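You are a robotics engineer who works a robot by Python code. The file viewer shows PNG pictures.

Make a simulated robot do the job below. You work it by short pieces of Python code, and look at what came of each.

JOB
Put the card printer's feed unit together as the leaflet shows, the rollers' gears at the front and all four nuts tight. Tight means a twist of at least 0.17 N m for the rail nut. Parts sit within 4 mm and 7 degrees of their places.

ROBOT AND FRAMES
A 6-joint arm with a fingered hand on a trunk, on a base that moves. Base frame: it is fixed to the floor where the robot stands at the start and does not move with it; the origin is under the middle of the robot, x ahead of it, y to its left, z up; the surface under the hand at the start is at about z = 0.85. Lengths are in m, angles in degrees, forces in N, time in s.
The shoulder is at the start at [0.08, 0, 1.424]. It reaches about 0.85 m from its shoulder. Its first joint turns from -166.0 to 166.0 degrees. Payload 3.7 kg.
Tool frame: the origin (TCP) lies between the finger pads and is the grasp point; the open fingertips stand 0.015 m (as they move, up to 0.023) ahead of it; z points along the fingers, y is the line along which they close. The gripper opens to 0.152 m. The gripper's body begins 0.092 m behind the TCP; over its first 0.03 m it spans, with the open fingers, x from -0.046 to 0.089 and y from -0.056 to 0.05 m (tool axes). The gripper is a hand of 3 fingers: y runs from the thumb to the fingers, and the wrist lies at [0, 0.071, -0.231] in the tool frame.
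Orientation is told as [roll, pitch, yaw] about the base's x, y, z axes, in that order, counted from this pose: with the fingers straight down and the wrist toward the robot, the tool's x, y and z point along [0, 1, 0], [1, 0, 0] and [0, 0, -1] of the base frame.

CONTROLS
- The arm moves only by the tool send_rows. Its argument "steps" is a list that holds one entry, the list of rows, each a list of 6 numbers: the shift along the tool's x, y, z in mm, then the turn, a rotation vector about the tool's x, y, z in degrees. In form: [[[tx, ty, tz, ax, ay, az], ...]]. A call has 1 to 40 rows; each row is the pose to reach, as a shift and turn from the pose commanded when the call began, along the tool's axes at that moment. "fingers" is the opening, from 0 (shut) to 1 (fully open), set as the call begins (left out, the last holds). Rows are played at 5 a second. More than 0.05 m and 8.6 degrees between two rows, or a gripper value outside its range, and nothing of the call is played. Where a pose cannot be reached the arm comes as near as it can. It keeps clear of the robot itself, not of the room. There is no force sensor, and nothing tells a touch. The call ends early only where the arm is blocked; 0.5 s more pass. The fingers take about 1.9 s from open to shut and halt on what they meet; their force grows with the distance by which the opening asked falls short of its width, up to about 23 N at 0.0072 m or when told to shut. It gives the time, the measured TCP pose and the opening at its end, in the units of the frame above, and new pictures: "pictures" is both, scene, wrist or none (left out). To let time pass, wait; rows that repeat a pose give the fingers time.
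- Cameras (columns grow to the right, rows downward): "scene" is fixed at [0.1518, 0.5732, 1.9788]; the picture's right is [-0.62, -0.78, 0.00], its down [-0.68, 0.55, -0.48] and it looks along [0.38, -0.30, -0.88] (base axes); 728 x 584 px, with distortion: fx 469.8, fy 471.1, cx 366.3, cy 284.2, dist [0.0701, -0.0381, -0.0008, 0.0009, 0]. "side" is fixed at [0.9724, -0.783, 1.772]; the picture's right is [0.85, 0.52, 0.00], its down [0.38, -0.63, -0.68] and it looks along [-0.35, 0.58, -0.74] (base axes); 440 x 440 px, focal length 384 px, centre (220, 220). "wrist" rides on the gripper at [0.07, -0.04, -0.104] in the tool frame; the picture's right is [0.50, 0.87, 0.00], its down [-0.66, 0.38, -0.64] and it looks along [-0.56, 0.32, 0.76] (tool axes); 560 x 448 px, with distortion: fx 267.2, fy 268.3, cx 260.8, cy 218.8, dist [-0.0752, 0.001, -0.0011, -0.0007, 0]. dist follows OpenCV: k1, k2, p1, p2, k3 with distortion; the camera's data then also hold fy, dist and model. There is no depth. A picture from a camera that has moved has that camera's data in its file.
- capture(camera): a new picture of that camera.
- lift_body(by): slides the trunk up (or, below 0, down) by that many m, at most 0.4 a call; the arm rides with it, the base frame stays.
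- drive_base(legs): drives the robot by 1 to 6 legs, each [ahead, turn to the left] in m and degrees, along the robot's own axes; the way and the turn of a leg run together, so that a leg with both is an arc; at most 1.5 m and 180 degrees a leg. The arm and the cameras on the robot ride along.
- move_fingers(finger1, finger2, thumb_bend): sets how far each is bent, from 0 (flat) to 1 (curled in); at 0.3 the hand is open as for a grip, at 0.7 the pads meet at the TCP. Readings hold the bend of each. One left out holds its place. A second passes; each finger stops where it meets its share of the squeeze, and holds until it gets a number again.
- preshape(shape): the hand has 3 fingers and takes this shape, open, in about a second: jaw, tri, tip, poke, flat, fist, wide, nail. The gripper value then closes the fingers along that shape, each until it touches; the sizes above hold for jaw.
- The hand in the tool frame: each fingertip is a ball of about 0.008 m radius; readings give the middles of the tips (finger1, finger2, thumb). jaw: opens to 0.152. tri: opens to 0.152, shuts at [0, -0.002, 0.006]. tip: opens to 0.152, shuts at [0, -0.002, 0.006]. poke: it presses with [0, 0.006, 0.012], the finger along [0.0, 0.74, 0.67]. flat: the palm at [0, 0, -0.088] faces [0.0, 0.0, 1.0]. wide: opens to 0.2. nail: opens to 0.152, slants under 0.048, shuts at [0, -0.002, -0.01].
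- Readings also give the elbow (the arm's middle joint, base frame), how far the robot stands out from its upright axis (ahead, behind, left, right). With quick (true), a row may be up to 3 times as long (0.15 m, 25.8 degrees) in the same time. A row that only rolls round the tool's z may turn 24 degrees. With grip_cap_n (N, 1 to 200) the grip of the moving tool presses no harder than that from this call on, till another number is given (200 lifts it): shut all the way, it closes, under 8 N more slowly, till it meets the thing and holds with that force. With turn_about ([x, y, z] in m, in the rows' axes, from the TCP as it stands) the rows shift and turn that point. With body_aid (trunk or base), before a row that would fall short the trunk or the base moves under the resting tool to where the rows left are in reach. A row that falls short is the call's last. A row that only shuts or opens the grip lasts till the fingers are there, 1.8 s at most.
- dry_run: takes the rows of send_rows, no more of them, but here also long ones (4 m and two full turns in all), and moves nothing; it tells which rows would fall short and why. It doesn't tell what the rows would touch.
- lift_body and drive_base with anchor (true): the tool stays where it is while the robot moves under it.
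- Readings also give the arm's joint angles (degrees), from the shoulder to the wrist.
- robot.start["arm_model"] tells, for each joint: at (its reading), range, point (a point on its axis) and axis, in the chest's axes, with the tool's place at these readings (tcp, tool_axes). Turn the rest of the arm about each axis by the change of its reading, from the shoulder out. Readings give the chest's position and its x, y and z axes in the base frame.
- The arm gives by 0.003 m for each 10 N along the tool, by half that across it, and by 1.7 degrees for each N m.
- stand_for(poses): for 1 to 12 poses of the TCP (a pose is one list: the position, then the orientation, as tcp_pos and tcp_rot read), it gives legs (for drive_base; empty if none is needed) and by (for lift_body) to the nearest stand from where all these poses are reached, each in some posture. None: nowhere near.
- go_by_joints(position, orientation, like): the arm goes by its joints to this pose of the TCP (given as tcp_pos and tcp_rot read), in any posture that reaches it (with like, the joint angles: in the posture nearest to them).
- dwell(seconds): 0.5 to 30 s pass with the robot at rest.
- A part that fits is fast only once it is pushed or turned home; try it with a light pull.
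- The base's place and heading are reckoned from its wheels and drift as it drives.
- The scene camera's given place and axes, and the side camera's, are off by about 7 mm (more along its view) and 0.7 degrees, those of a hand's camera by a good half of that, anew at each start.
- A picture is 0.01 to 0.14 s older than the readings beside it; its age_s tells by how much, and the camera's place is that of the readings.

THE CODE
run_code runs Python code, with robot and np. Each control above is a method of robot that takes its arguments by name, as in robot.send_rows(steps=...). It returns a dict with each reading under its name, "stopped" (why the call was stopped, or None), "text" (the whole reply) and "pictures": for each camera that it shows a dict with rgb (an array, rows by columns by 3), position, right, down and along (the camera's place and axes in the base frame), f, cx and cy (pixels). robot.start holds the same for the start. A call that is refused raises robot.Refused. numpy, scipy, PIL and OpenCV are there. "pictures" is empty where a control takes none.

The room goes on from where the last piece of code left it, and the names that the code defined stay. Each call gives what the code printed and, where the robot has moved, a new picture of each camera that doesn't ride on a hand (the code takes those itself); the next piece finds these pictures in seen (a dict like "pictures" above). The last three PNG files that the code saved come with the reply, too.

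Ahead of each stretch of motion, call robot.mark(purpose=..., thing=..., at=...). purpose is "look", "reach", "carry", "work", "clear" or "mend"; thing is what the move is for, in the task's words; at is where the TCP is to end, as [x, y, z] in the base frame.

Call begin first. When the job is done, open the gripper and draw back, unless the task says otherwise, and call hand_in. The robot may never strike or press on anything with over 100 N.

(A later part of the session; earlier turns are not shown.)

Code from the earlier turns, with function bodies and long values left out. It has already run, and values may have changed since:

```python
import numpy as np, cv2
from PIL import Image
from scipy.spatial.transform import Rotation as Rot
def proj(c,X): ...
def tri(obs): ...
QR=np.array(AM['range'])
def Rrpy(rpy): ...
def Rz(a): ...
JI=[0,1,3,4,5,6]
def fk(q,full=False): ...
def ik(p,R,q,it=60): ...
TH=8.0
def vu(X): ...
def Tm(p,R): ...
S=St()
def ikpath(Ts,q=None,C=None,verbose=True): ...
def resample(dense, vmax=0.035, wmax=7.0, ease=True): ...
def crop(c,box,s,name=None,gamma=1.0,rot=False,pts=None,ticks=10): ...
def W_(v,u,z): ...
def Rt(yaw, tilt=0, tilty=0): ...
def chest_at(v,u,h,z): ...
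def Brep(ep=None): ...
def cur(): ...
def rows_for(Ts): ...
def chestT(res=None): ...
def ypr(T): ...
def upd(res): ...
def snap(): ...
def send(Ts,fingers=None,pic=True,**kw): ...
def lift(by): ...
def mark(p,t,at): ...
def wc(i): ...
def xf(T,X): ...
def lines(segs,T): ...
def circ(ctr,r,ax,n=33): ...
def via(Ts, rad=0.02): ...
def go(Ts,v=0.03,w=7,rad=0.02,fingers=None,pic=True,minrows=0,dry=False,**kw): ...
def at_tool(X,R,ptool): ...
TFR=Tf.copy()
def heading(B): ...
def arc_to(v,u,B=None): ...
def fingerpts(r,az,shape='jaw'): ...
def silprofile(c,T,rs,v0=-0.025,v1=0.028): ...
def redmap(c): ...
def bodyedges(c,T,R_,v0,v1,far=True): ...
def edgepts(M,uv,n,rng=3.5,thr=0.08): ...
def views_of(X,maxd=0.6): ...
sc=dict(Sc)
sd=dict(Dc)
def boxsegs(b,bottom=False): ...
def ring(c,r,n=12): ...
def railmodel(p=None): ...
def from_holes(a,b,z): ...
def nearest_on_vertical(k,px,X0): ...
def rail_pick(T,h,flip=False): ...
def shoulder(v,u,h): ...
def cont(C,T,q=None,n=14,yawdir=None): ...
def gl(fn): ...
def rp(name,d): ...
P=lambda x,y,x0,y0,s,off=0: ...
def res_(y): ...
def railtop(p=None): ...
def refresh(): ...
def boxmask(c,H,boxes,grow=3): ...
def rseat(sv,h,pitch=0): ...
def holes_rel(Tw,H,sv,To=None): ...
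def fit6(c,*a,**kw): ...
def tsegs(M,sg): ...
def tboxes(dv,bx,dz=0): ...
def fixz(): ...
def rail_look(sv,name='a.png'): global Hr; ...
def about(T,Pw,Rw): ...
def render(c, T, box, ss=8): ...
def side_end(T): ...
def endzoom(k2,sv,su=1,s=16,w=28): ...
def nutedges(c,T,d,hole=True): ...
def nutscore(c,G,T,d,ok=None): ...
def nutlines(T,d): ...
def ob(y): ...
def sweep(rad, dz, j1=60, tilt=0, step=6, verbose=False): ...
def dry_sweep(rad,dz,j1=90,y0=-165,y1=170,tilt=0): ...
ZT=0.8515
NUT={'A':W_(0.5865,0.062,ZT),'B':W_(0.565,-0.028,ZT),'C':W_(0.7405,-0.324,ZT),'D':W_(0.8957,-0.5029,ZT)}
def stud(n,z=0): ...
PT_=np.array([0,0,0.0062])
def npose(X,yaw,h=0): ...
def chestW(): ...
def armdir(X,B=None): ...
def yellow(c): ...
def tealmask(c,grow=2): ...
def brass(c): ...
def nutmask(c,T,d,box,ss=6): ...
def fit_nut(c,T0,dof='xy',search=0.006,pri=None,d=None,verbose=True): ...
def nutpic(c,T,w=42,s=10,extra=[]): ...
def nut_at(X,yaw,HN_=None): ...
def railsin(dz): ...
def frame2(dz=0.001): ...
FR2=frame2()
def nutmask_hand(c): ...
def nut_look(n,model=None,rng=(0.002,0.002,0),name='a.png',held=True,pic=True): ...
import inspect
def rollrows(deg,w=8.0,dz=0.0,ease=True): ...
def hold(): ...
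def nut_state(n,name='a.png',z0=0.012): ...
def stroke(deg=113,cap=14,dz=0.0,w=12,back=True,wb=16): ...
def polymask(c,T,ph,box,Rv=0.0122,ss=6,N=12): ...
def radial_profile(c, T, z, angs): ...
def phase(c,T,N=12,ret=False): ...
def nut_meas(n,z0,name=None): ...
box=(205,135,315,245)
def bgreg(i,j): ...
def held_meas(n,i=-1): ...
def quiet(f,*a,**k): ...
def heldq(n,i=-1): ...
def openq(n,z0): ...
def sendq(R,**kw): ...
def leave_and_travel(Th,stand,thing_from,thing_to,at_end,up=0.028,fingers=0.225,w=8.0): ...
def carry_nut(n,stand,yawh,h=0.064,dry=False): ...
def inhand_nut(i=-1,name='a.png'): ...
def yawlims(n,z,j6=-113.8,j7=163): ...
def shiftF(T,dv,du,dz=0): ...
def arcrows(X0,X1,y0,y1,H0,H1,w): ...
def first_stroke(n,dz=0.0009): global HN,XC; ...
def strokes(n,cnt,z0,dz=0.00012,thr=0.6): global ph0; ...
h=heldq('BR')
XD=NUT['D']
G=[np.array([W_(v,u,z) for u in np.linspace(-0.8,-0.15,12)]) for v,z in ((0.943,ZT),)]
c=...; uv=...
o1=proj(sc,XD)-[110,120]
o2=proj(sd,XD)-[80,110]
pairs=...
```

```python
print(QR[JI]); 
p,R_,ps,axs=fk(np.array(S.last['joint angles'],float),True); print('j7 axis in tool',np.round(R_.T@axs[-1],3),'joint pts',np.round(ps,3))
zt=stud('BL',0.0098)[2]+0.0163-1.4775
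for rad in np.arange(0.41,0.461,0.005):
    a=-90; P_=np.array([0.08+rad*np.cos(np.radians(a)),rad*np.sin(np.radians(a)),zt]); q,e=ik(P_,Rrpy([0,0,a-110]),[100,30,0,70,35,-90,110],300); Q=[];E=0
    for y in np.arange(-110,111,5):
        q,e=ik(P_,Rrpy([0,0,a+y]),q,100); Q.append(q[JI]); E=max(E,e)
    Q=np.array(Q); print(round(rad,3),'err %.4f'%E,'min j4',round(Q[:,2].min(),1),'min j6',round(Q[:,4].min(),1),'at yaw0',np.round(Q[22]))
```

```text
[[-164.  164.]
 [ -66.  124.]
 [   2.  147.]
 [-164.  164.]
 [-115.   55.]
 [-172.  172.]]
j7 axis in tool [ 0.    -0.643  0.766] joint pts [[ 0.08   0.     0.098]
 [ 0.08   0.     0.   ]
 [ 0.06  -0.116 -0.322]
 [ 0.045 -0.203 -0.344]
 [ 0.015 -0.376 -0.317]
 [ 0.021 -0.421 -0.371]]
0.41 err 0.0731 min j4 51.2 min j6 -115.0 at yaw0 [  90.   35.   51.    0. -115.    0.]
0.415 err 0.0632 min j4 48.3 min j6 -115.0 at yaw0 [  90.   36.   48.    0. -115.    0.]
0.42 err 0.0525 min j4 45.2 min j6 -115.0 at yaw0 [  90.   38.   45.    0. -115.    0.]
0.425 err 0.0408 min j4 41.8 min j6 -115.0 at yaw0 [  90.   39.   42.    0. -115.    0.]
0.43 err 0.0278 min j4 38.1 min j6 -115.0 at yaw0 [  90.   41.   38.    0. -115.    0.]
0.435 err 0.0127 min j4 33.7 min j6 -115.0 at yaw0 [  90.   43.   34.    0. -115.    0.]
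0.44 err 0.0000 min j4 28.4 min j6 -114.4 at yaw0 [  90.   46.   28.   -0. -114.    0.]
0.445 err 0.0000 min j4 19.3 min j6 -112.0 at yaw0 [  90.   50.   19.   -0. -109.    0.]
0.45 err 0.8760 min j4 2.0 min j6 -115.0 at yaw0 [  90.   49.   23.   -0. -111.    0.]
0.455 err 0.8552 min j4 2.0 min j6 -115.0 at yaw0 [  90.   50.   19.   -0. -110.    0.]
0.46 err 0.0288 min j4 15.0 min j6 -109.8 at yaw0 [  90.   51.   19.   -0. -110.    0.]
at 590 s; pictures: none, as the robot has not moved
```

```python
def iks(C,T,seeds):
    D=np.linalg.inv(C)@T; best=None
    for s in seeds:
        s=list(s); a=-np.degrees(np.arctan2(D[1,3],D[0,3]-0.08)); s[0]+=a
        q,e=ik(D[:3,3],D[:3,:3],s,200)
        if best is None or e<best[1]-1e-5: best=(q,e)
    return best
MIR=[(-8,40,0,60,-35,-80,-110),(-8,70,0,30,-35,-80,-110)]; NOR=[(8,40,0,60,35,-80,110),(8,70,0,30,35,-80,110)]
XD=W_(0.8962,-0.5033,ZT)
for (bv,bu,hd) in ((0.2,-0.56,90),(0.2,-0.54,60),(0.2,-0.52,40),(0.2,-0.50,20),(0.2,-0.48,0)):
    for zc in (1.4775,1.42,1.36,1.30,1.24):
        C=chest_at(bv,bu,hd,zc); out=[]
        for y in (120,135):
            for h in (0.0105,0.07):
                q,e=iks(C,npose(XD,y,h),MIR); out.append(np.round(q[JI]).astype(int).tolist() if e<3e-4 else round(float(e),3))
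        print((bv,bu,hd),zc,out)
```

```text
(0.2, -0.56, 90) 1.4775 [0.156, 0.125, 0.148, 0.115]
(0.2, -0.56, 90) 1.42 [0.126, 0.1, 0.116, 0.089]
(0.2, -0.56, 90) 1.36 [0.1, 0.08, 0.089, 0.067]
(0.2, -0.56, 90) 1.3 [0.079, 0.064, 0.067, 0.052]
(0.2, -0.56, 90) 1.24 [0.064, 0.055, 0.052, 0.041]
(0.2, -0.54, 60) 1.4775 [0.122, 0.09, 0.112, 0.076]
(0.2, -0.54, 60) 1.42 [0.091, 0.065, 0.077, 0.048]
(0.2, -0.54, 60) 1.36 [0.064, 0.044, 0.048, 0.036]
(0.2, -0.54, 60) 1.3 [0.044, 0.028, 0.036, 0.018]
(0.2, -0.54, 60) 1.24 [0.028, 0.018, 0.018, 0.006]
(0.2, -0.52, 40) 1.4775 [0.104, 0.072, 0.113, 0.073]
(0.2, -0.52, 40) 1.42 [0.073, 0.046, 0.074, 0.04]
(0.2, -0.52, 40) 1.36 [0.046, 0.025, 0.04, 0.014]
(0.2, -0.52, 40) 1.3 [0.025, 0.011, 0.014, [39, 64, 28, -31, -66, -127]]
(0.2, -0.52, 40) 1.24 [0.011, [37, 73, 21, -36, -76, -114], [39, 64, 29, -31, -66, -127], [39, 65, 40, -29, -77, -134]]
(0.2, -0.5, 20) 1.4775 [0.107, 0.07, 0.1, 0.059]
(0.2, -0.5, 20) 1.42 [0.071, 0.039, 0.06, 0.026]
(0.2, -0.5, 20) 1.36 [0.039, 0.015, 0.026, [18, 62, 21, -34, -57, -121]]
(0.2, -0.5, 20) 1.3 [0.015, [17, 65, 26, -37, -74, -112], [18, 61, 21, -34, -58, -121], [18, 58, 42, -30, -72, -131]]
(0.2, -0.5, 20) 1.24 [[17, 65, 26, -37, -74, -112], [17, 65, 39, -35, -85, -120], [18, 58, 42, -29, -73, -131], [18, 60, 50, -28, -81, -136]]
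(0.2, -0.48, 0) 1.4775 [0.103, 0.065, 0.095, 0.043]
(0.2, -0.48, 0) 1.42 [0.066, 0.035, 0.047, 0.021]
(0.2, -0.48, 0) 1.36 [0.035, 0.01, 0.021, [-3, 58, 29, -33, -62, -123]]
(0.2, -0.48, 0) 1.3 [0.01, [-4, 62, 32, -36, -77, -114], [-3, 58, 29, -33, -62, -123], [-3, 56, 45, -30, -74, -131]]
(0.2, -0.48, 0) 1.24 [[-4, 62, 32, -36, -77, -114], [-4, 63, 43, -35, -87, -120], [-3, 56, 45, -30, -74, -131], [-3, 59, 53, -29, -83, -136]]
at 590 s; pictures: none, as the robot has not moved
```

```python
BOX=[('low',0.943,1.06,-1.1,-0.24,ZT,0.917),('shelf',0.952,1.08,-1.15,-0.21,0.935,0.952),('up',0.956,1.06,-1.1,-0.27,0.95,1.013),('mon',0.995,1.03,-0.46,-0.25,1.0,1.165),('cam',0.96,1.03,-0.72,-0.63,1.0,1.10),('frame',0.53,0.67,-0.745,-0.41,ZT,0.946)]
def handpts(T,r=0.025,shape='jaw'):
    P_=[];Rr=[]
    for az in (30,150,270):
        a,b=fingerpts(r,az,shape); P_.append(a); Rr.append(b)
    P_.append(np.array([[0,0,-0.10],[0,0,-0.12],[0,0,-0.14],[0,0.02,-0.17],[0,0.05,-0.2],[0,0.071,-0.231],[0.072,-0.042,-0.11],[0.05,-0.03,-0.125]])); Rr.append(np.array([0.048,0.05,0.05,0.05,0.05,0.055,0.02,0.02]))
    return xf(T,np.vstack(P_)),np.concatenate(Rr)
def boxclear(T,r=0.025,shape='jaw',boxes=None):
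    P_,Rr=handpts(T,r,shape); Q=np.c_[P_[:,:2]@np.array([W_(1,0,0)[:2]-W_(0,0,0)[:2],W_(0,1,0)[:2]-W_(0,0,0)[:2]]).T,P_[:,2]]; out={}
    for b in boxes or BOX:
        lo=np.array(b[1::2]);hi=np.array(b[2::2]); d=np.maximum(lo-Q,Q-hi); s=np.linalg.norm(np.maximum(d,0),axis=1)+np.minimum(d.max(1),0)-Rr; out[b[0]]=round(float(s.min())*1e3)
    return out
print(W_(0,0,0))
for y in (105,110,115,120,125,130,135): print(y,boxclear(npose(XD,y,0.0105)))
def jpath(q0_,q1_,C,n=60):
    out=[]
    for t in np.linspace(0,1,n):
        p,R_=fk(np.array(q0_)*(1-t)+np.array(q1_)*t); out.append(C@Tm(p,R_))
    return out
C=chestT(); T1=cur(); T1[2,3]+=0.05
qa,_=ikpath([T1],verbose=False); qa=qa[-1]
for (v_,u_,z_) in ((0.77,-0.55,1.205),(0.75,-0.56,1.205)):
    Te=npose(W_(v_,u_,z_),122); qb,e=iks(C,Te,MIR); print(np.round(qb[JI]),e)
    C2=chest_at(0.2,-0.5,5,1.4775); print('after drive',np.round(iks(C2,Te,MIR)[0][JI]),iks(C2,Te,MIR)[1])
    Pj=jpath(qa,qb,C)
    for T in Pj[::6]+[Pj[-1]]: print('  ',vu(T[:3,3]),round(np.degrees(np.arccos(-T[2,2]))),boxclear(T))
```

```text
[0. 0. 0.]
105 {'low': -3, 'shelf': 10, 'up': 10, 'mon': 57, 'cam': 92, 'frame': 151}
110 {'low': 1, 'shelf': 10, 'up': 10, 'mon': 58, 'cam': 92, 'frame': 156}
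115 {'low': 5, 'shelf': 10, 'up': 10, 'mon': 58, 'cam': 92, 'frame': 161}
120 {'low': 9, 'shelf': 10, 'up': 10, 'mon': 58, 'cam': 92, 'frame': 161}
125 {'low': 5, 'shelf': 10, 'up': 10, 'mon': 58, 'cam': 92, 'frame': 161}
130 {'low': 1, 'shelf': 10, 'up': 10, 'mon': 58, 'cam': 86, 'frame': 162}
135 {'low': -3, 'shelf': 10, 'up': 10, 'mon': 58, 'cam': 79, 'frame': 163}
[  73.   66.   46.  -40. -101. -112.] 1.190556653787272e-05
after drive [   5.   44.   97.  -37. -113. -145.] 3.0715665651655875e-08
   [ 0.6434 -0.7232  0.977 ] 0 {'low': 258, 'shelf': 254, 'up': 246, 'mon': 379, 'cam': 247, 'frame': 17}
   [ 0.68   -0.7645  0.9971] 22 {'low': 240, 'shelf': 234, 'up': 214, 'mon': 364, 'cam': 197, 'frame': 34}
   [ 0.7307 -0.7857  1.0358] 41 {'low': 215, 'shelf': 210, 'up': 196, 'mon': 308, 'cam': 164, 'frame': 92}
   [ 0.787  -0.7788  1.0819] 56 {'low': 199, 'shelf': 184, 'up': 161, 'mon': 260, 'cam': 150, 'frame': 150}
   [ 0.8379 -0.7446  1.1236] 66 {'low': 202, 'shelf': 178, 'up': 138, 'mon': 233, 'cam': 102, 'frame': 183}
   [ 0.8735 -0.6917  1.1529] 68 {'low': 215, 'shelf': 186, 'up': 135, 'mon': 214, 'cam': 85, 'frame': 213}
   [ 0.8871 -0.6336  1.1678] 63 {'low': 227, 'shelf': 197, 'up': 143, 'mon': 172, 'cam': 82, 'frame': 210}
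   [ 0.8774 -0.584   1.1724] 52 {'low': 238, 'shelf': 208, 'up': 155, 'mon': 149, 'cam': 97, 'frame': 222}
   [ 0.8482 -0.5526  1.1758] 36 {'low': 255, 'shelf': 226, 'up': 175, 'mon': 144, 'cam': 130, 'frame': 256}
   [ 0.8069 -0.5432  1.1881] 17 {'low': 284, 'shelf': 258, 'up': 210, 'mon': 175, 'cam': 169, 'frame': 250}
   [ 0.77   -0.55    1.2112] 0 {'low': 321, 'shelf': 296, 'up': 250, 'mon': 213, 'cam': 206, 'frame': 262}
[  73.   61.   59.  -41. -107. -117.] 2.8981278030943764e-06
after drive [   6.   42.  103.  -37. -115. -148.] 0.0022297333483411166
   [ 0.6434 -0.7232  0.977 ] 0 {'low': 258, 'shelf': 254, 'up': 246, 'mon': 379, 'cam': 247, 'frame': 17}
   [ 0.6774 -0.7657  0.9996] 22 {'low': 244, 'shelf': 238, 'up': 218, 'mon': 367, 'cam': 200, 'frame': 37}
   [ 0.726  -0.7875  1.0408] 42 {'low': 222, 'shelf': 216, 'up': 204, 'mon': 312, 'cam': 171, 'frame': 95}
   [ 0.7798 -0.7806  1.0887] 57 {'low': 209, 'shelf': 194, 'up': 170, 'mon': 268, 'cam': 161, 'frame': 149}
   [ 0.8279 -0.7464  1.1312] 67 {'low': 213, 'shelf': 190, 'up': 150, 'mon': 244, 'cam': 114, 'frame': 182}
   [ 0.8604 -0.6943  1.1602] 69 {'low': 226, 'shelf': 198, 'up': 149, 'mon': 226, 'cam': 100, 'frame': 210}
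   [ 0.8714 -0.6379  1.1738] 64 {'low': 238, 'shelf': 208, 'up': 156, 'mon': 185, 'cam': 98, 'frame': 207}
   [ 0.8598 -0.5906  1.1768] 52 {'low': 248, 'shelf': 219, 'up': 168, 'mon': 167, 'cam': 112, 'frame': 221}
   [ 0.8294 -0.5614  1.1786] 36 {'low': 264, 'shelf': 237, 'up': 189, 'mon': 164, 'cam': 143, 'frame': 255}
   [ 0.7874 -0.5532  1.1894] 17 {'low': 294, 'shelf': 269, 'up': 224, 'mon': 197, 'cam': 183, 'frame': 243}
   [ 0.75   -0.56    1.2112] 0 {'low': 331, 'shelf': 308, 'up': 264, 'mon': 233, 'cam': 220, 'frame': 257}
at 590 s; pictures: none, as the robot has not moved
```

```python
UH=W_(0,1,0); VH=W_(1,0,0)
def Rlean(deg): return Rot.from_rotvec(-np.radians(deg)*UH).as_matrix()
def rows_unwrap(Ts):
    R=np.array(rows_for(Ts)); prev=np.zeros(3)
    for r in R:
        a=np.linalg.norm(r[3:])
        if a>1e-6:
            alt=r[3:]*(a-360)/a
            if np.linalg.norm(alt-prev)<np.linalg.norm(r[3:]-prev): r[3:]=alt
        prev=r[3:].copy()
    return R.tolist()
def send2(Ts,fingers=None,pic=True,**kw):
    a=dict(steps=[rows_unwrap(Ts)],**kw)
    if fingers is not None: a['fingers']=float(fingers)
    res=robot.send_rows(**a); S.rel=np.linalg.inv(S.B)@Ts[-1]; upd(res)
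    if pic: return snap()
Te=at_tool(W_(0.775,-0.545,1.205),Rlean(4)@Rt(124),PT_)
print('tool z in v,u',Te[:3,2]@VH,Te[:3,2]@UH)
C=chestT(); T1=cur(); T1[2,3]+=0.05
qa=ikpath([T1],verbose=False)[0][-1]; qb,e=iks(C,Te,MIR); print(np.round(qb[JI]),e)
for st in ((0.195,-0.65,90),(0.2,-0.5,85),(0.2,-0.5,45),(0.2,-0.5,5)):
    q,e=iks(chest_at(*st,1.4775),Te,MIR); print(st,np.round(q[JI]),round(e,4))
for h in (0.0105,0.05):
    T=at_tool(XD+[0,0,h],Rlean(4)@Rt(120),PT_); q,e=iks(chest_at(0.2,-0.5,5,1.2375),T,MIR); print(h,np.round(q[JI]),round(e,4),boxclear(T))
Pj=jpath(qa,qb,C); Pj[0]=T1
R=resample(Pj,0.045,8.5); print(len(R))
print(robot.dry_run(steps=[rows_unwrap([T1]+R)])['text'])
```

```text
tool z in v,u 0.06975647374412529 3.193692195810212e-19
[  72.   63.   53.  -41. -100. -113.] 2.8472850201161377e-06
(0.195, -0.65, 90) [  81.   55.   72.  -37. -100. -129.] 0.0
(0.2, -0.5, 85) [  92.   53.   77.  -29.  -96. -142.] 0.0
(0.2, -0.5, 45) [  50.   45.   94.  -31. -105. -146.] 0.0
(0.2, -0.5, 5) [   4.   42.  101.  -35. -111. -145.] 0.0
0.0105 [  -0.   56.   45.  -37.  -80. -114.] 0.0 {'low': 12, 'shelf': 17, 'up': 19, 'mon': 67, 'cam': 97, 'frame': 157}
0.05 [  -0.   58.   51.  -36.  -86. -118.] 0.0 {'low': 22, 'shelf': 22, 'up': 19, 'mon': 66, 'cam': 89, 'frame': 157}
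37
every row is in reach
fingertips at the last pose, as now bent (base frame): [[0.821, -0.381, 1.206], [0.843, -0.361, 1.209], [0.849, -0.388, 1.208]]
at 590 s; pictures: scene, side
```

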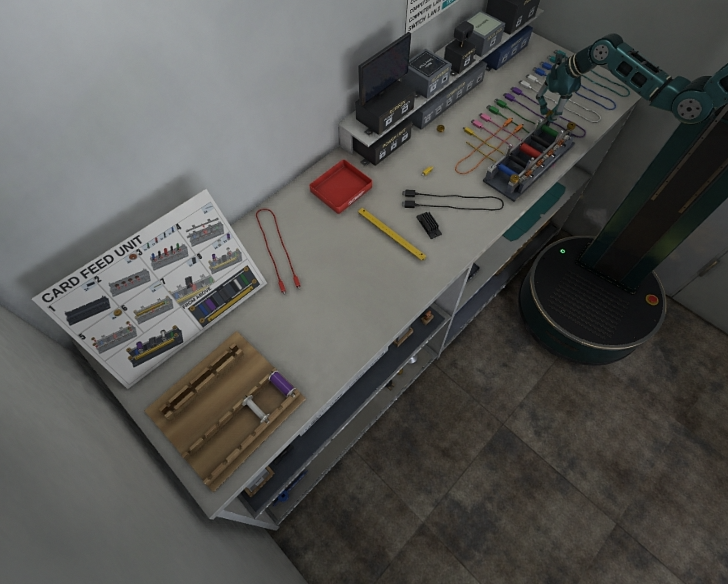

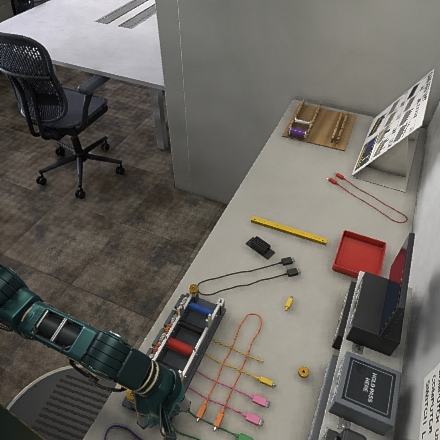

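```python
mark('clear','rail nut',T1[:3,3])
send(hold()+resample(via([T1]),0.025,7),fingers=0.225,pic=False)
TD=at_tool(XD+[0,0,0.0105],Rlean(4)@Rt(120),PT_)
mark('reach','rail nut',TD[:3,3])
R=resample(Pj,0.045,8.5)
try:
    c=send2(R)
except robot.Refused as ex: print('refused',ex)
```

```text
t 592.8 stop None open 0.0345 bend [0.61, 0.61, 0.61] q [99.8, 14.9, 0.0, 94.4, 11.6, -70.8, 162.8] trunk [-0.838, 0.002]
t 600.5 stop None open 0.0345 bend [0.61, 0.61, 0.61] q [72.3, 63.5, 0.0, 52.7, -41.6, -100.1, -113.2] trunk [-0.838, 0.002]
pic 220 cmd [ 0.7746 -0.545   1.2112] [ -3.32   2.24 123.94] | cam [-0.4, -1.5, 2.3] [-0.05, 0.05, -0.04] fk [0.3, -0.3, 2.6] [-0.0, 0.11, -0.05] tcp [0.6, -0.5, 2.1]
at 600 s; pictures: scene, side
```

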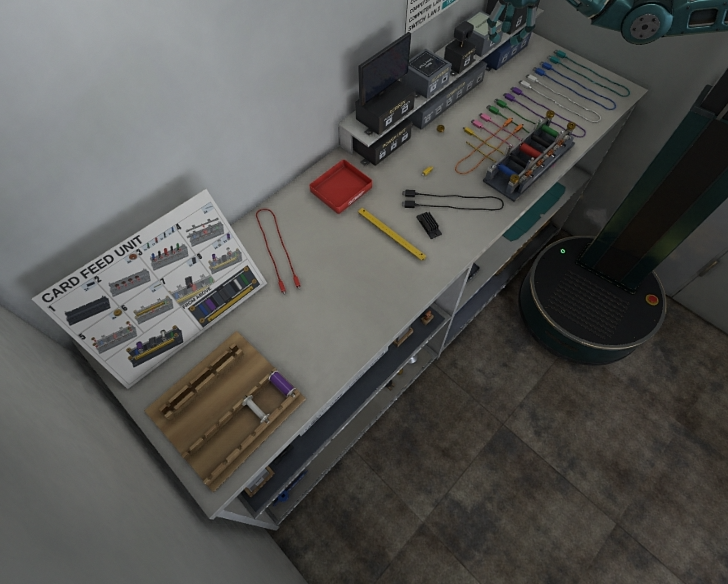

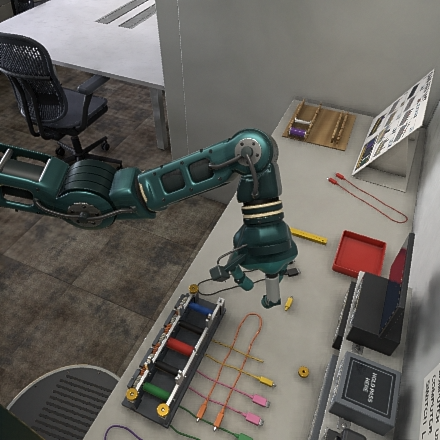

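```python
def drive_anchor(legs):
    B0=Brep(); Tw=cur(); res=robot.drive_base(legs=[[float(a),float(b)] for a,b in legs],anchor=True); S.ep+=1; S.reps[S.ep]=[]; upd(res)
    S.B=S.B@np.linalg.inv(B0)@Brep(); S.Bep[S.ep]=S.B; S.rel=np.linalg.inv(S.B)@Tw
    print('base',vu(S.B[:3,3]),round(heading(S.B)-TH,2),res['robot x, y, heading'])
leg,Bn=arc_to(0.196,-0.50); h1=heading(Bn)-TH; print(leg,h1)
drive_anchor([leg,[0,5-h1]]); c=snap(); print(S.last['text'])
```

```text
[np.float64(0.2904920478211649), np.float64(-8.695667352897349)] 86.78473575195608
t 618.5 stop None open 0.0345 bend [0.61, 0.61, 0.61] q [4.1, 43.1, 0.0, 100.1, -35.3, -110.4, -144.4] trunk [-0.838, 0.002]
base [ 0.1962 -0.5025  0.    ] 7.7 [0.2574, -0.4239, 17.3]
pic 221 cmd [ 0.7746 -0.545   1.2112] [ -3.32   2.24 123.94] | cam [5.1, 25.9, 2.2] [-0.09, -0.16, 2.78] fk [5.3, 24.0, 2.7] [-0.18, 0.0, 2.71] tcp [3.9, 26.2, 3.3]
time_s: 618.5
tcp_pos: [0.8332, -0.3494, 1.2145]
tcp_rot: [-3.4, 2.6, 136.2]
opening: 0.0345
shape: tri
bend: [0.61, 0.61, 0.61]
fingertips: [[0.0222, 0.0129, 0.0053], [-0.0213, 0.0132, 0.0058], [0.0002, -0.0254, 0.0058]]
joint angles: [4.1, 43.1, 0.0, 100.1, -35.3, -110.4, -144.4]
elbow: [0.5859, -0.341, 1.2535]
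trunk travel left (down, up): [-0.838, 0.002]
robot x, y, heading: [0.2574, -0.4239, 17.3]
stands out: [0.617, 0.268, 0.304, 0.304]
chest position: [0.2598, -0.4289, 1.4776]
chest axes: [[0.9554, 0.2952, -0.0001], [-0.2952, 0.9554, -0.0001], [0.0001, 0.0002, 1.0]]
at 618 s; pictures: scene, side
```

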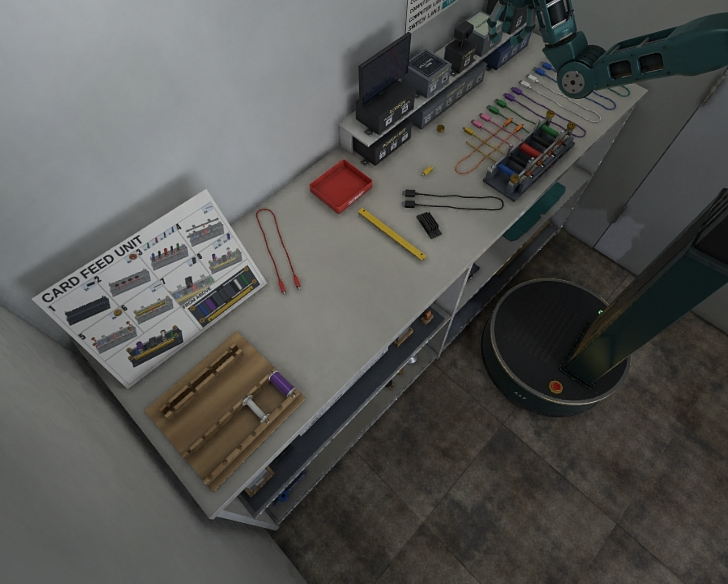

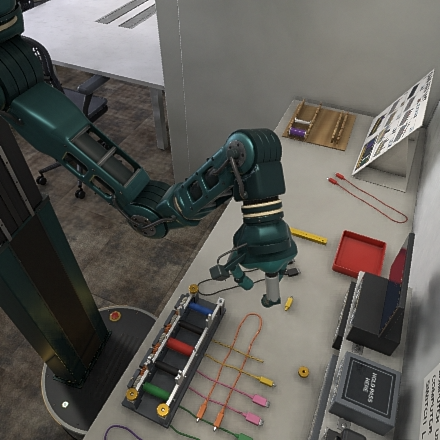

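```python
c=S.W[-1]
p=(c['relcam'][:3,3]+c['relfk'][:3,3])/2-[0,0,0.0022]; R_=Rot.from_matrix([c['relcam'][:3,:3],c['relfk'][:3,:3]]).mean().as_matrix()
S.rel=Tm(p,R_); c['relcmd']=S.rel.copy()
k=wc(-1); k0=wc(220)
G=[np.array([W_(0.946,u,ZT) for u in np.linspace(-0.8,-0.25,12)]),xf(Tm(XD,np.eye(3)),circ((0,0,0.0145),0.012,2)),np.array([W_(0.9624,-0.495,1.0122),W_(0.9587,-0.6012,1.0111)]),np.array([W_(0.9651,-0.2776,1.0115),W_(0.9623,-0.4307,1.0099)])]
crop(k,(0,0,560,448),3,'a.png',1.4,pts=G+lines(FR2[0],TFR)); crop(k0,(0,0,560,448),3,'b.png',1.4,pts=G+lines(FR2[0],TFR));
```

```text
at 618 s; pictures: a.png, b.png
```

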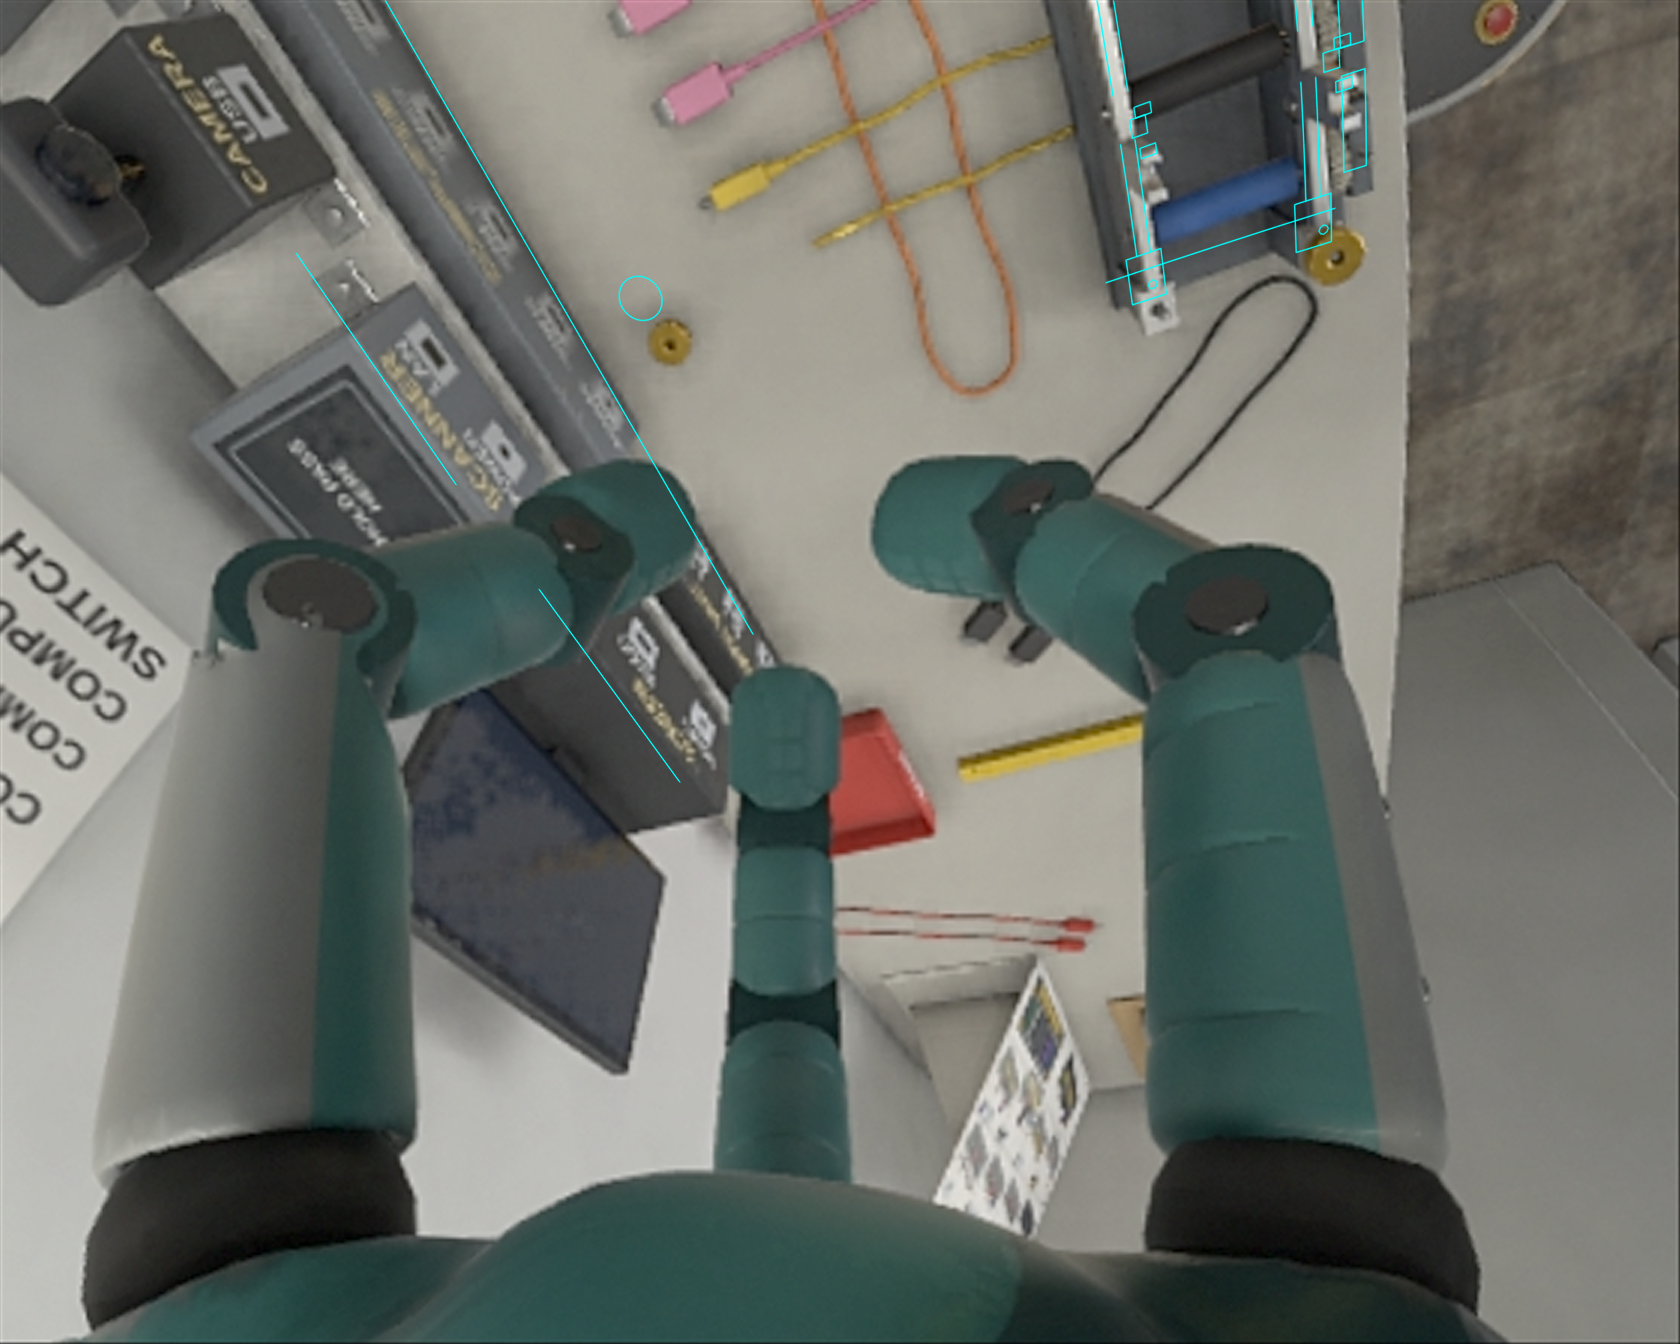

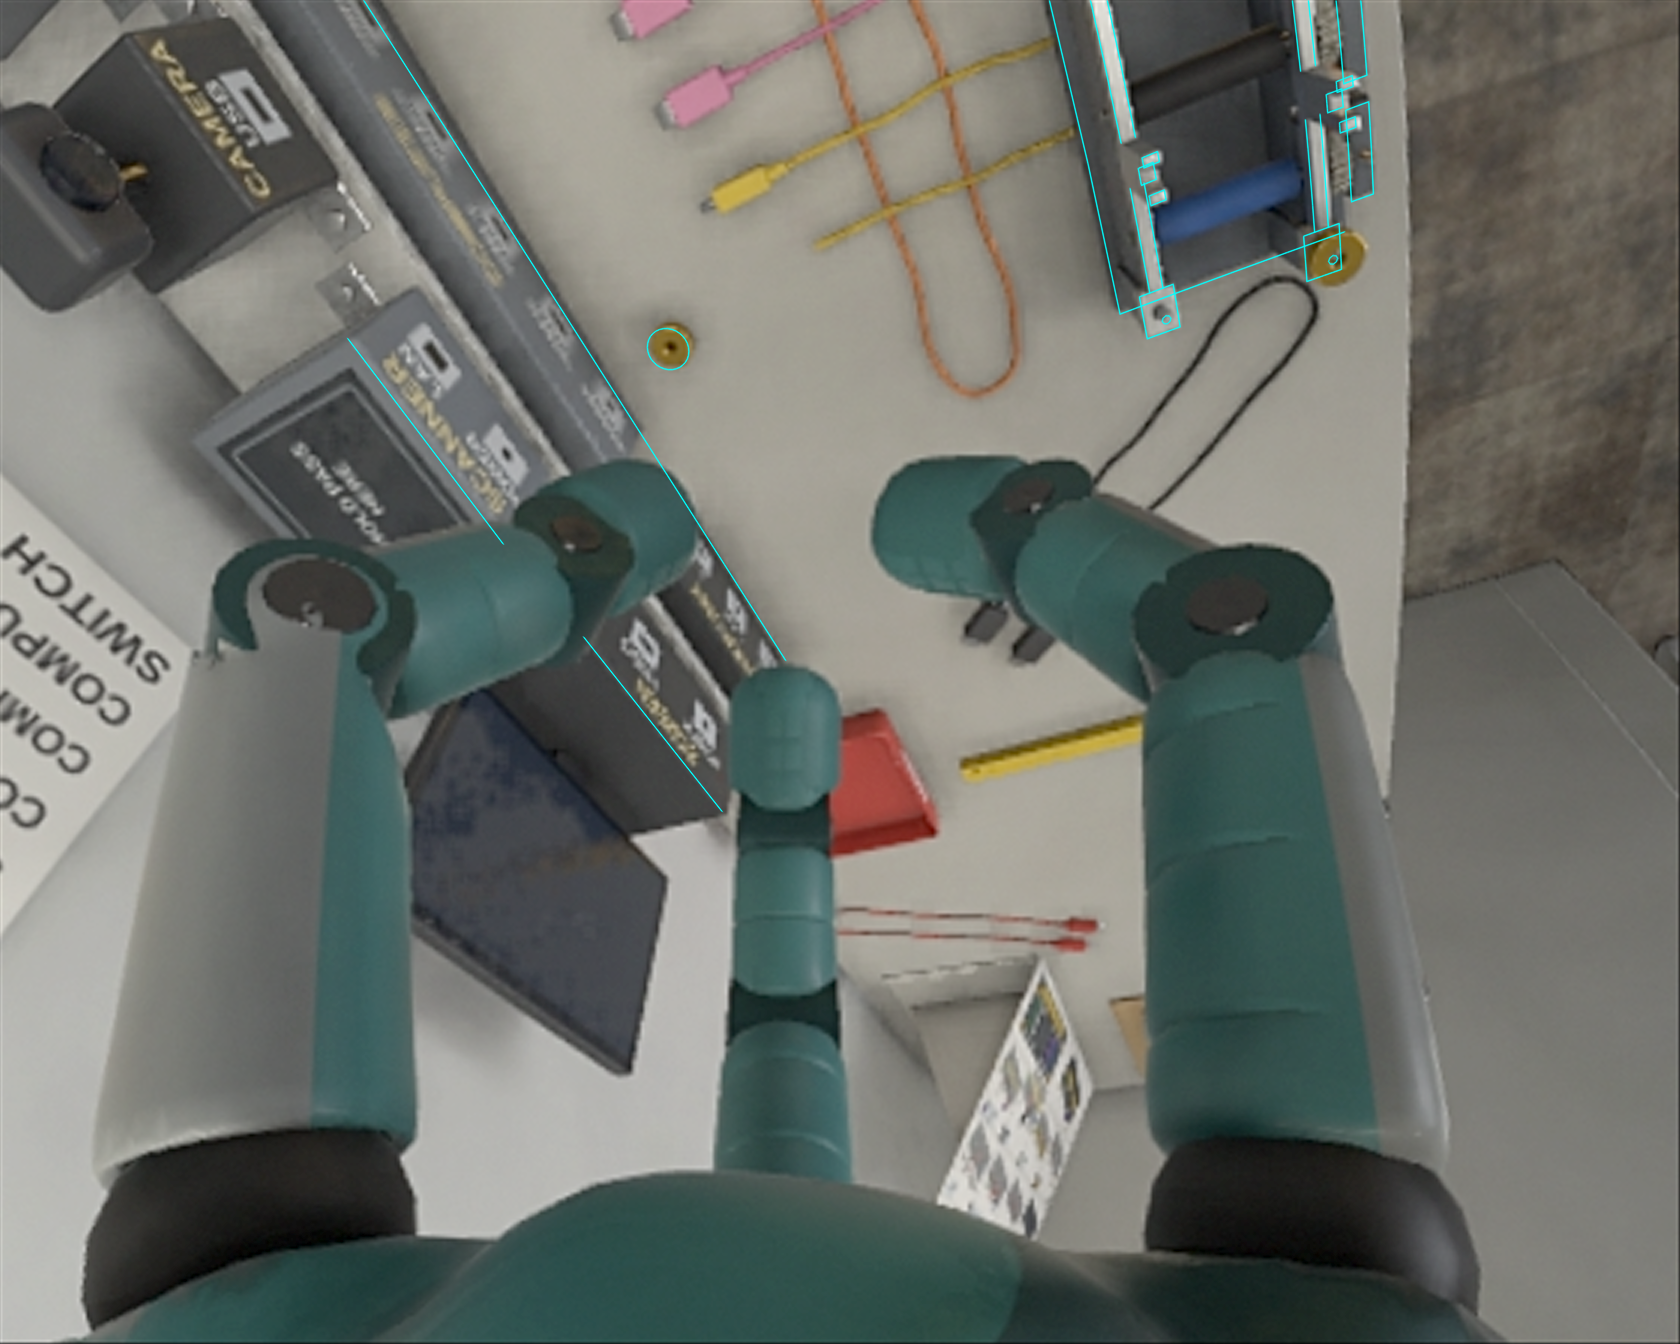

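```python
Tw0=wc(220)['Tw']; Tw1=wc(221)['Tw']
ang=np.degrees(Rot.from_matrix(Tw0[:3,:3]@Tw1[:3,:3].T).as_rotvec()[2]); M=Tm([0,0,0],Rz(ang)); M[:2,3]=(Tw0[:3,3]-M[:3,:3]@Tw1[:3,3])[:2]
S.B=M@S.B; S.Bep[S.ep]=S.B; print(vu(S.B[:3,3]),heading(S.B)-TH,vu(cur()[:3,3]),ypr(cur()))
k=wc(-1); Tn=fit_nut(k,Tm(XD,np.eye(3)),'xy',search=0.006); print(vu(Tn[:3,3]))
def elbow(C,q): return vu(xf(C,fk(q,True)[2][2:5]))
for dz in (0.20,0.22,0.235):
    C2=Tm([0,0,-dz],np.eye(3))@chestT()
    for nm,T in (('over',at_tool(W_(0.845,-0.51,0.97),Rlean(4)@Rt(120),PT_)),('hover',at_tool(XD+[0,0,0.05],Rlean(4)@Rt(120),PT_)),('grip',TD)):
        q,e=iks(C2,T,MIR); print(dz,nm,np.round(q[JI]),round(e,4),[np.round(x,3).tolist() for x in map(vu,xf(C2,fk(q,True)[2][2:4]))])
```

```text
[ 0.1965 -0.4998  0.    ] 4.90666131927259 [ 0.7752 -0.545   1.2115] [ -3.32   2.39 123.89]
nut xy [-1.27 -2.33] sil 2.3 edge 0.536
[ 0.8946 -0.5054  0.8515]
0.2 over [   0.   50.   75.  -36.  -99. -128.] 0.0 [[0.558, -0.469, 1.084], [0.647, -0.461, 1.103]]
0.2 hover [  -0.   57.   43.  -37.  -79. -113.] 0.0 [[0.582, -0.466, 1.124], [0.67, -0.458, 1.104]]
0.2 grip [  -0.   58.   33.  -38.  -72. -108.] 0.0 [[0.583, -0.465, 1.127], [0.667, -0.458, 1.093]]
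0.22 over [   0.   52.   76.  -37. -101. -130.] 0.0 [[0.564, -0.468, 1.073], [0.652, -0.461, 1.096]]
0.22 hover [  -0.   58.   46.  -36.  -82. -116.] 0.0 [[0.583, -0.465, 1.106], [0.672, -0.458, 1.092]]
0.22 grip [  -0.   57.   38.  -37.  -76. -111.] 0.0 [[0.582, -0.466, 1.104], [0.668, -0.458, 1.077]]
0.235 over [   0.   53.   76.  -37. -103. -131.] 0.0 [[0.569, -0.468, 1.066], [0.656, -0.46, 1.091]]
0.235 hover [  -0.   59.   48.  -36.  -84. -117.] 0.0 [[0.584, -0.465, 1.095], [0.674, -0.457, 1.085]]
0.235 grip [  -0.   57.   42.  -37.  -78. -113.] 0.0 [[0.582, -0.466, 1.088], [0.67, -0.458, 1.067]]
at 618 s; pictures: none, as the robot has not moved
```

```python
RD=Rlean(4)@Rt(120)
go([at_tool(W_(0.85,-0.508,1.165),RD,PT_)],v=0.03,pic=False)
lift(-0.21); c=snap(); print(boxclear(cur()))
k=wc(-1); Tn=fit_nut(k,Tm(XD,np.eye(3)),'xy',search=0.008); print(vu(Tn[:3,3]))
Image.fromarray(nutpic(k,Tn)).save('b.png')
crop(k,(0,0,560,448),3,'a.png',1.4,pts=G);
```

```text
ik worst 0.0000 min [  -0.   43.   72.  -36. -109. -142.] max [   3.   50.   97.  -35.  -97. -127.] end [  -0.   50.   72.  -36.  -97. -127.]
t 620.6 stop None open 0.0345 bend [0.61, 0.61, 0.61] q [0.1, 50.4, 0.0, 72.5, -36.4, -97.3, -127.2] trunk [-0.838, 0.002]
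t 623.8 stop None open 0.0345 bend [0.61, 0.61, 0.61] q [0.0, 50.5, 0.0, 72.3, -36.4, -97.2, -127.0] trunk [-0.628, 0.212]
pic 222 cmd [ 0.8496 -0.508   0.9612] [ -3.47   2.   119.94] | cam [0.8, -0.6, 2.2] [0.02, -0.22, 0.18] fk [1.2, -1.8, 1.5] [-0.18, -0.15, 0.04] tcp [-0.7, -0.9, 3.4]
{'low': 81, 'shelf': 80, 'up': 72, 'mon': 111, 'cam': 103, 'frame': 124}
nut xy [-1.95 -3.62] sil 5.7 edge 0.534
[ 0.8938 -0.5066  0.8515]
at 624 s; pictures: scene, side, b.png, a.png
```

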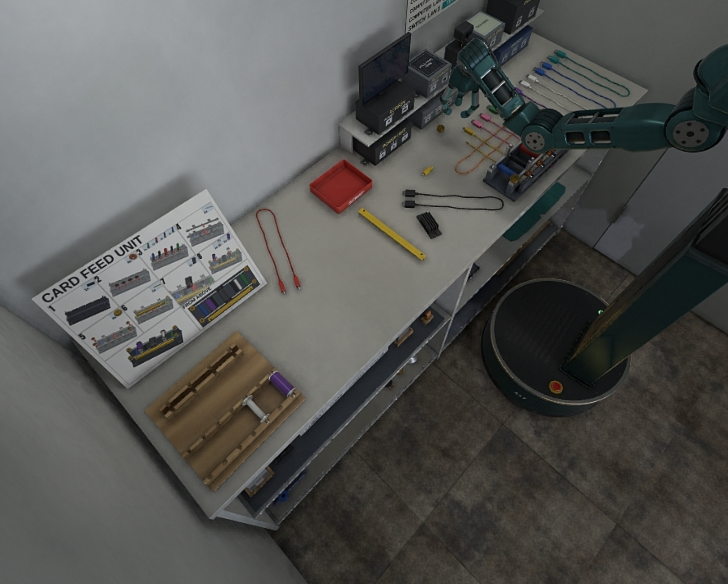

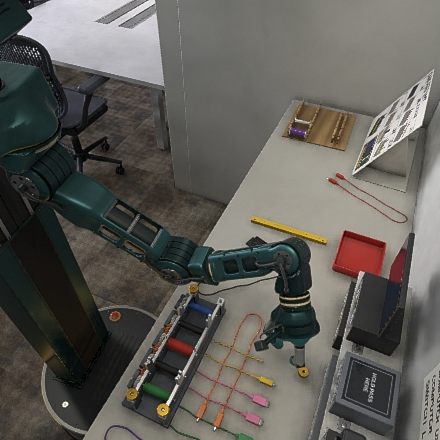

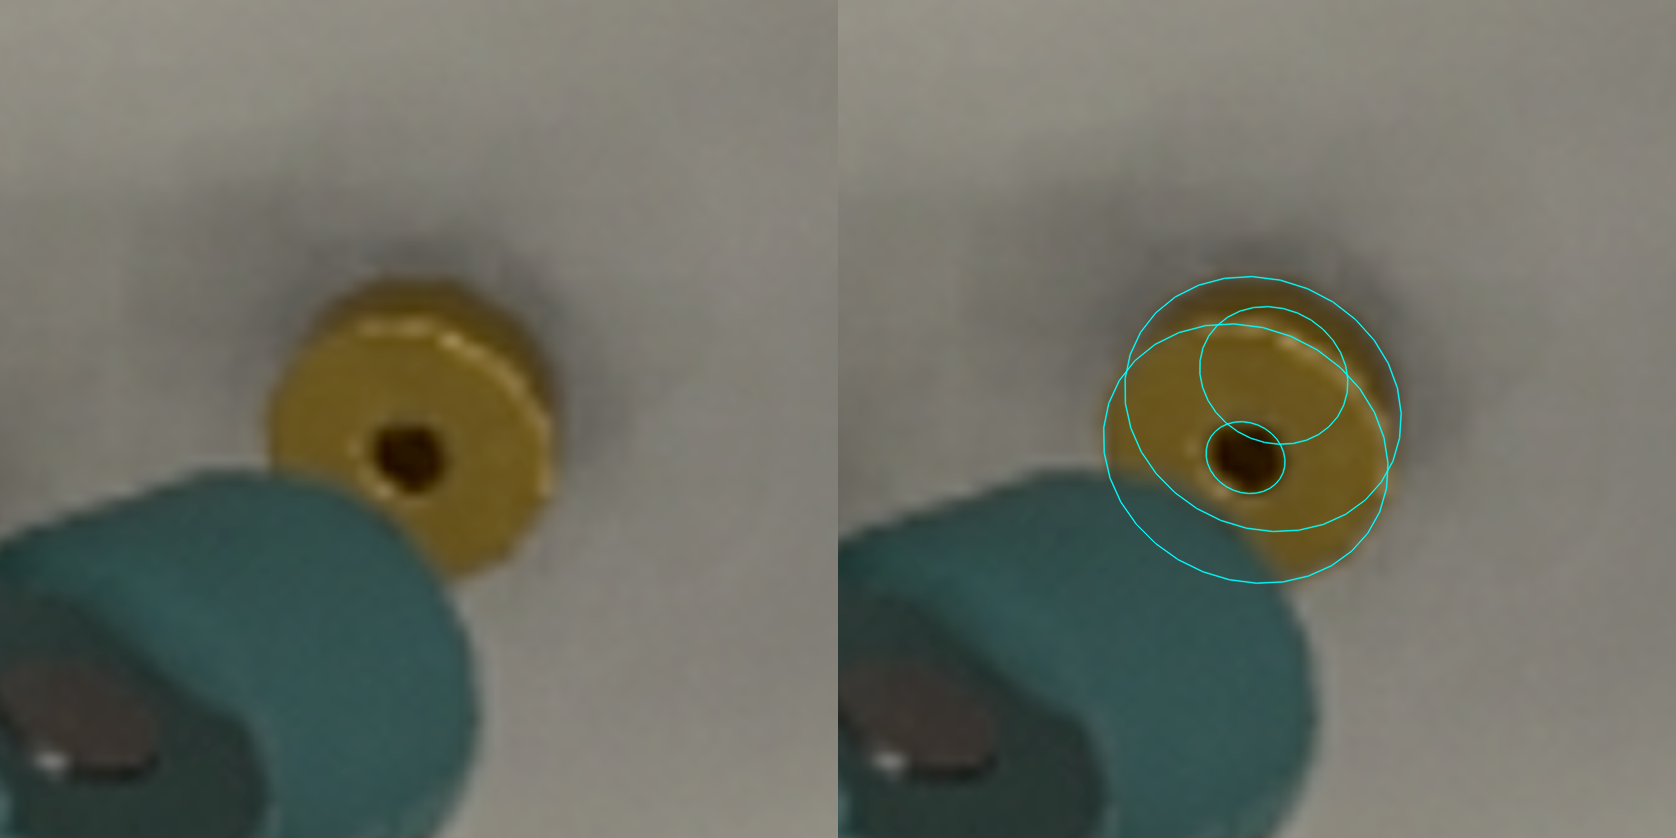

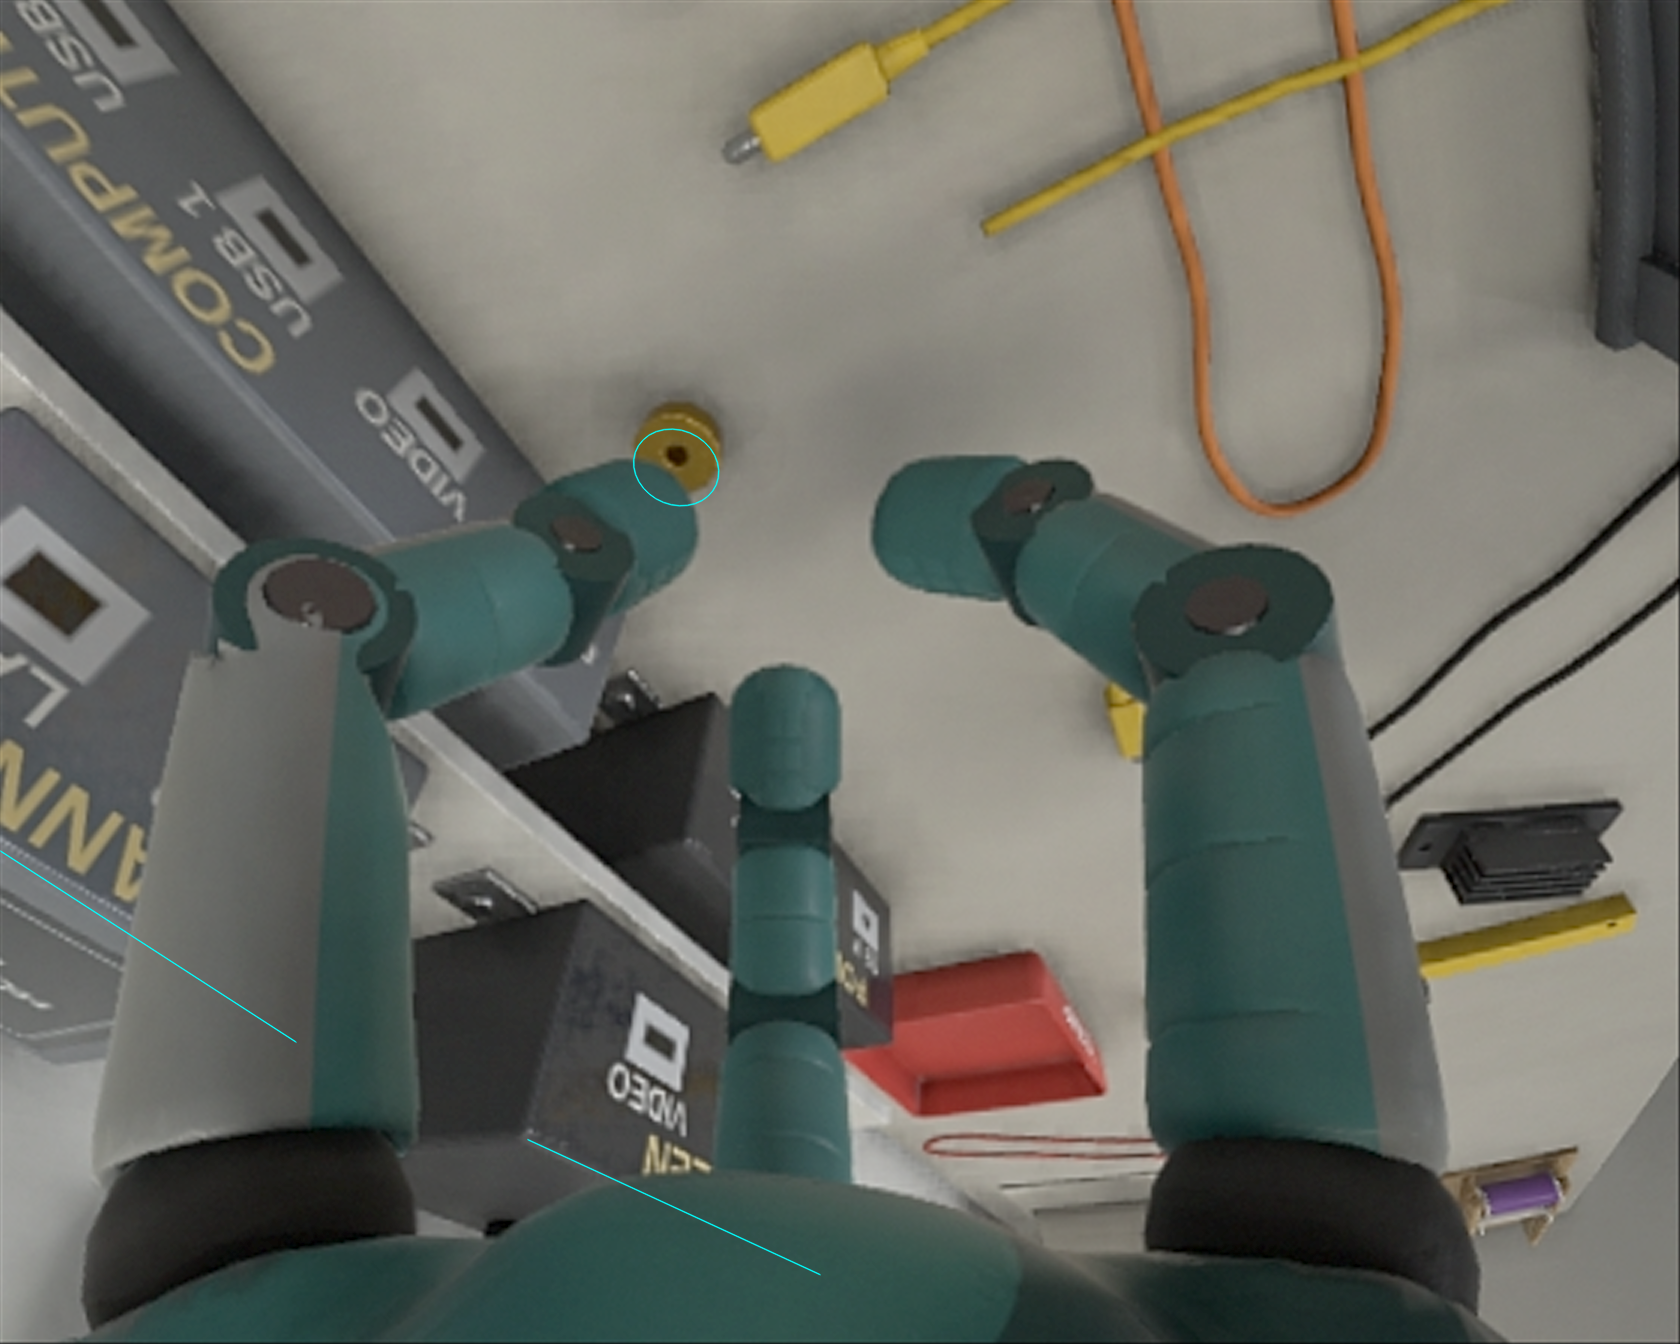

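```python
XN=Tn[:3,3].copy()
Th=at_tool(XN+[0,0,0.028],RD,PT_); print(boxclear(Th))
c=go([at_tool(XN+[0,0,0.05]-0.002*VH,RD,PT_),Th],v=0.02)
k=wc(-1); T2=fit_nut(k,Tn,'xy',search=0.004); print(vu(T2[:3,3]),'nut in tool',np.round(xf(np.linalg.inv(k['Tw']),T2[:3,3])*1e3,1))
T3=fit_nut(k,T2,'xyz',search=0,pri=[9,9,9,5,5]); print(vu(T3[:3,3]))
ob=[(wc(i),proj(wc(i),xf(fit_nut(wc(i),Tn,'xy',search=0.004,verbose=False),[0,0,0.0145]))) for i in (221,222,223)]
X,r=tri(ob[1:]); print('tri top',vu(X),r)
Image.fromarray(nutpic(k,T2,w=55,s=8)).save('b.png')
crop(k,(0,0,560,448),3,'a.png',1.4,pts=G);
```

```text
{'low': 18, 'shelf': 24, 'up': 21, 'mon': 70, 'cam': 94, 'frame': 155}
ik worst 0.0000 min [  -0.   51.   42.  -37.  -96. -126.] max [   0.   56.   70.  -36.  -78. -113.] end [   0.   56.   42.  -37.  -78. -113.]
t 625.5 stop None open 0.0345 bend [0.61, 0.61, 0.61] q [0.3, 56.6, 0.0, 41.9, -36.9, -77.6, -112.9] trunk [-0.628, 0.212]
pic 223 cmd [ 0.8933 -0.5066  0.8857] [ -3.47   2.   119.94] | cam [1.0, -2.5, 1.7] [-0.01, -0.02, 0.09] fk [0.3, -2.3, -0.1] [-0.14, 0.06, 0.06] tcp [-0.5, -1.7, 1.5]
nut xy [ 1.09 -0.53] sil 11.0 edge 0.466
[ 0.8948 -0.5073  0.8515] nut in tool [ 0.9  1.6 34.7]
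nut xyz [ 0.1   0.2  -0.37] sil 11.0 edge 0.468
[ 0.8949 -0.5071  0.8511]
tri top [ 0.8963 -0.5048  0.8614] [array([-0.3,  0.3]), array([ 0.4, -0.5])]
at 625 s; pictures: scene, side, b.png, a.png
```

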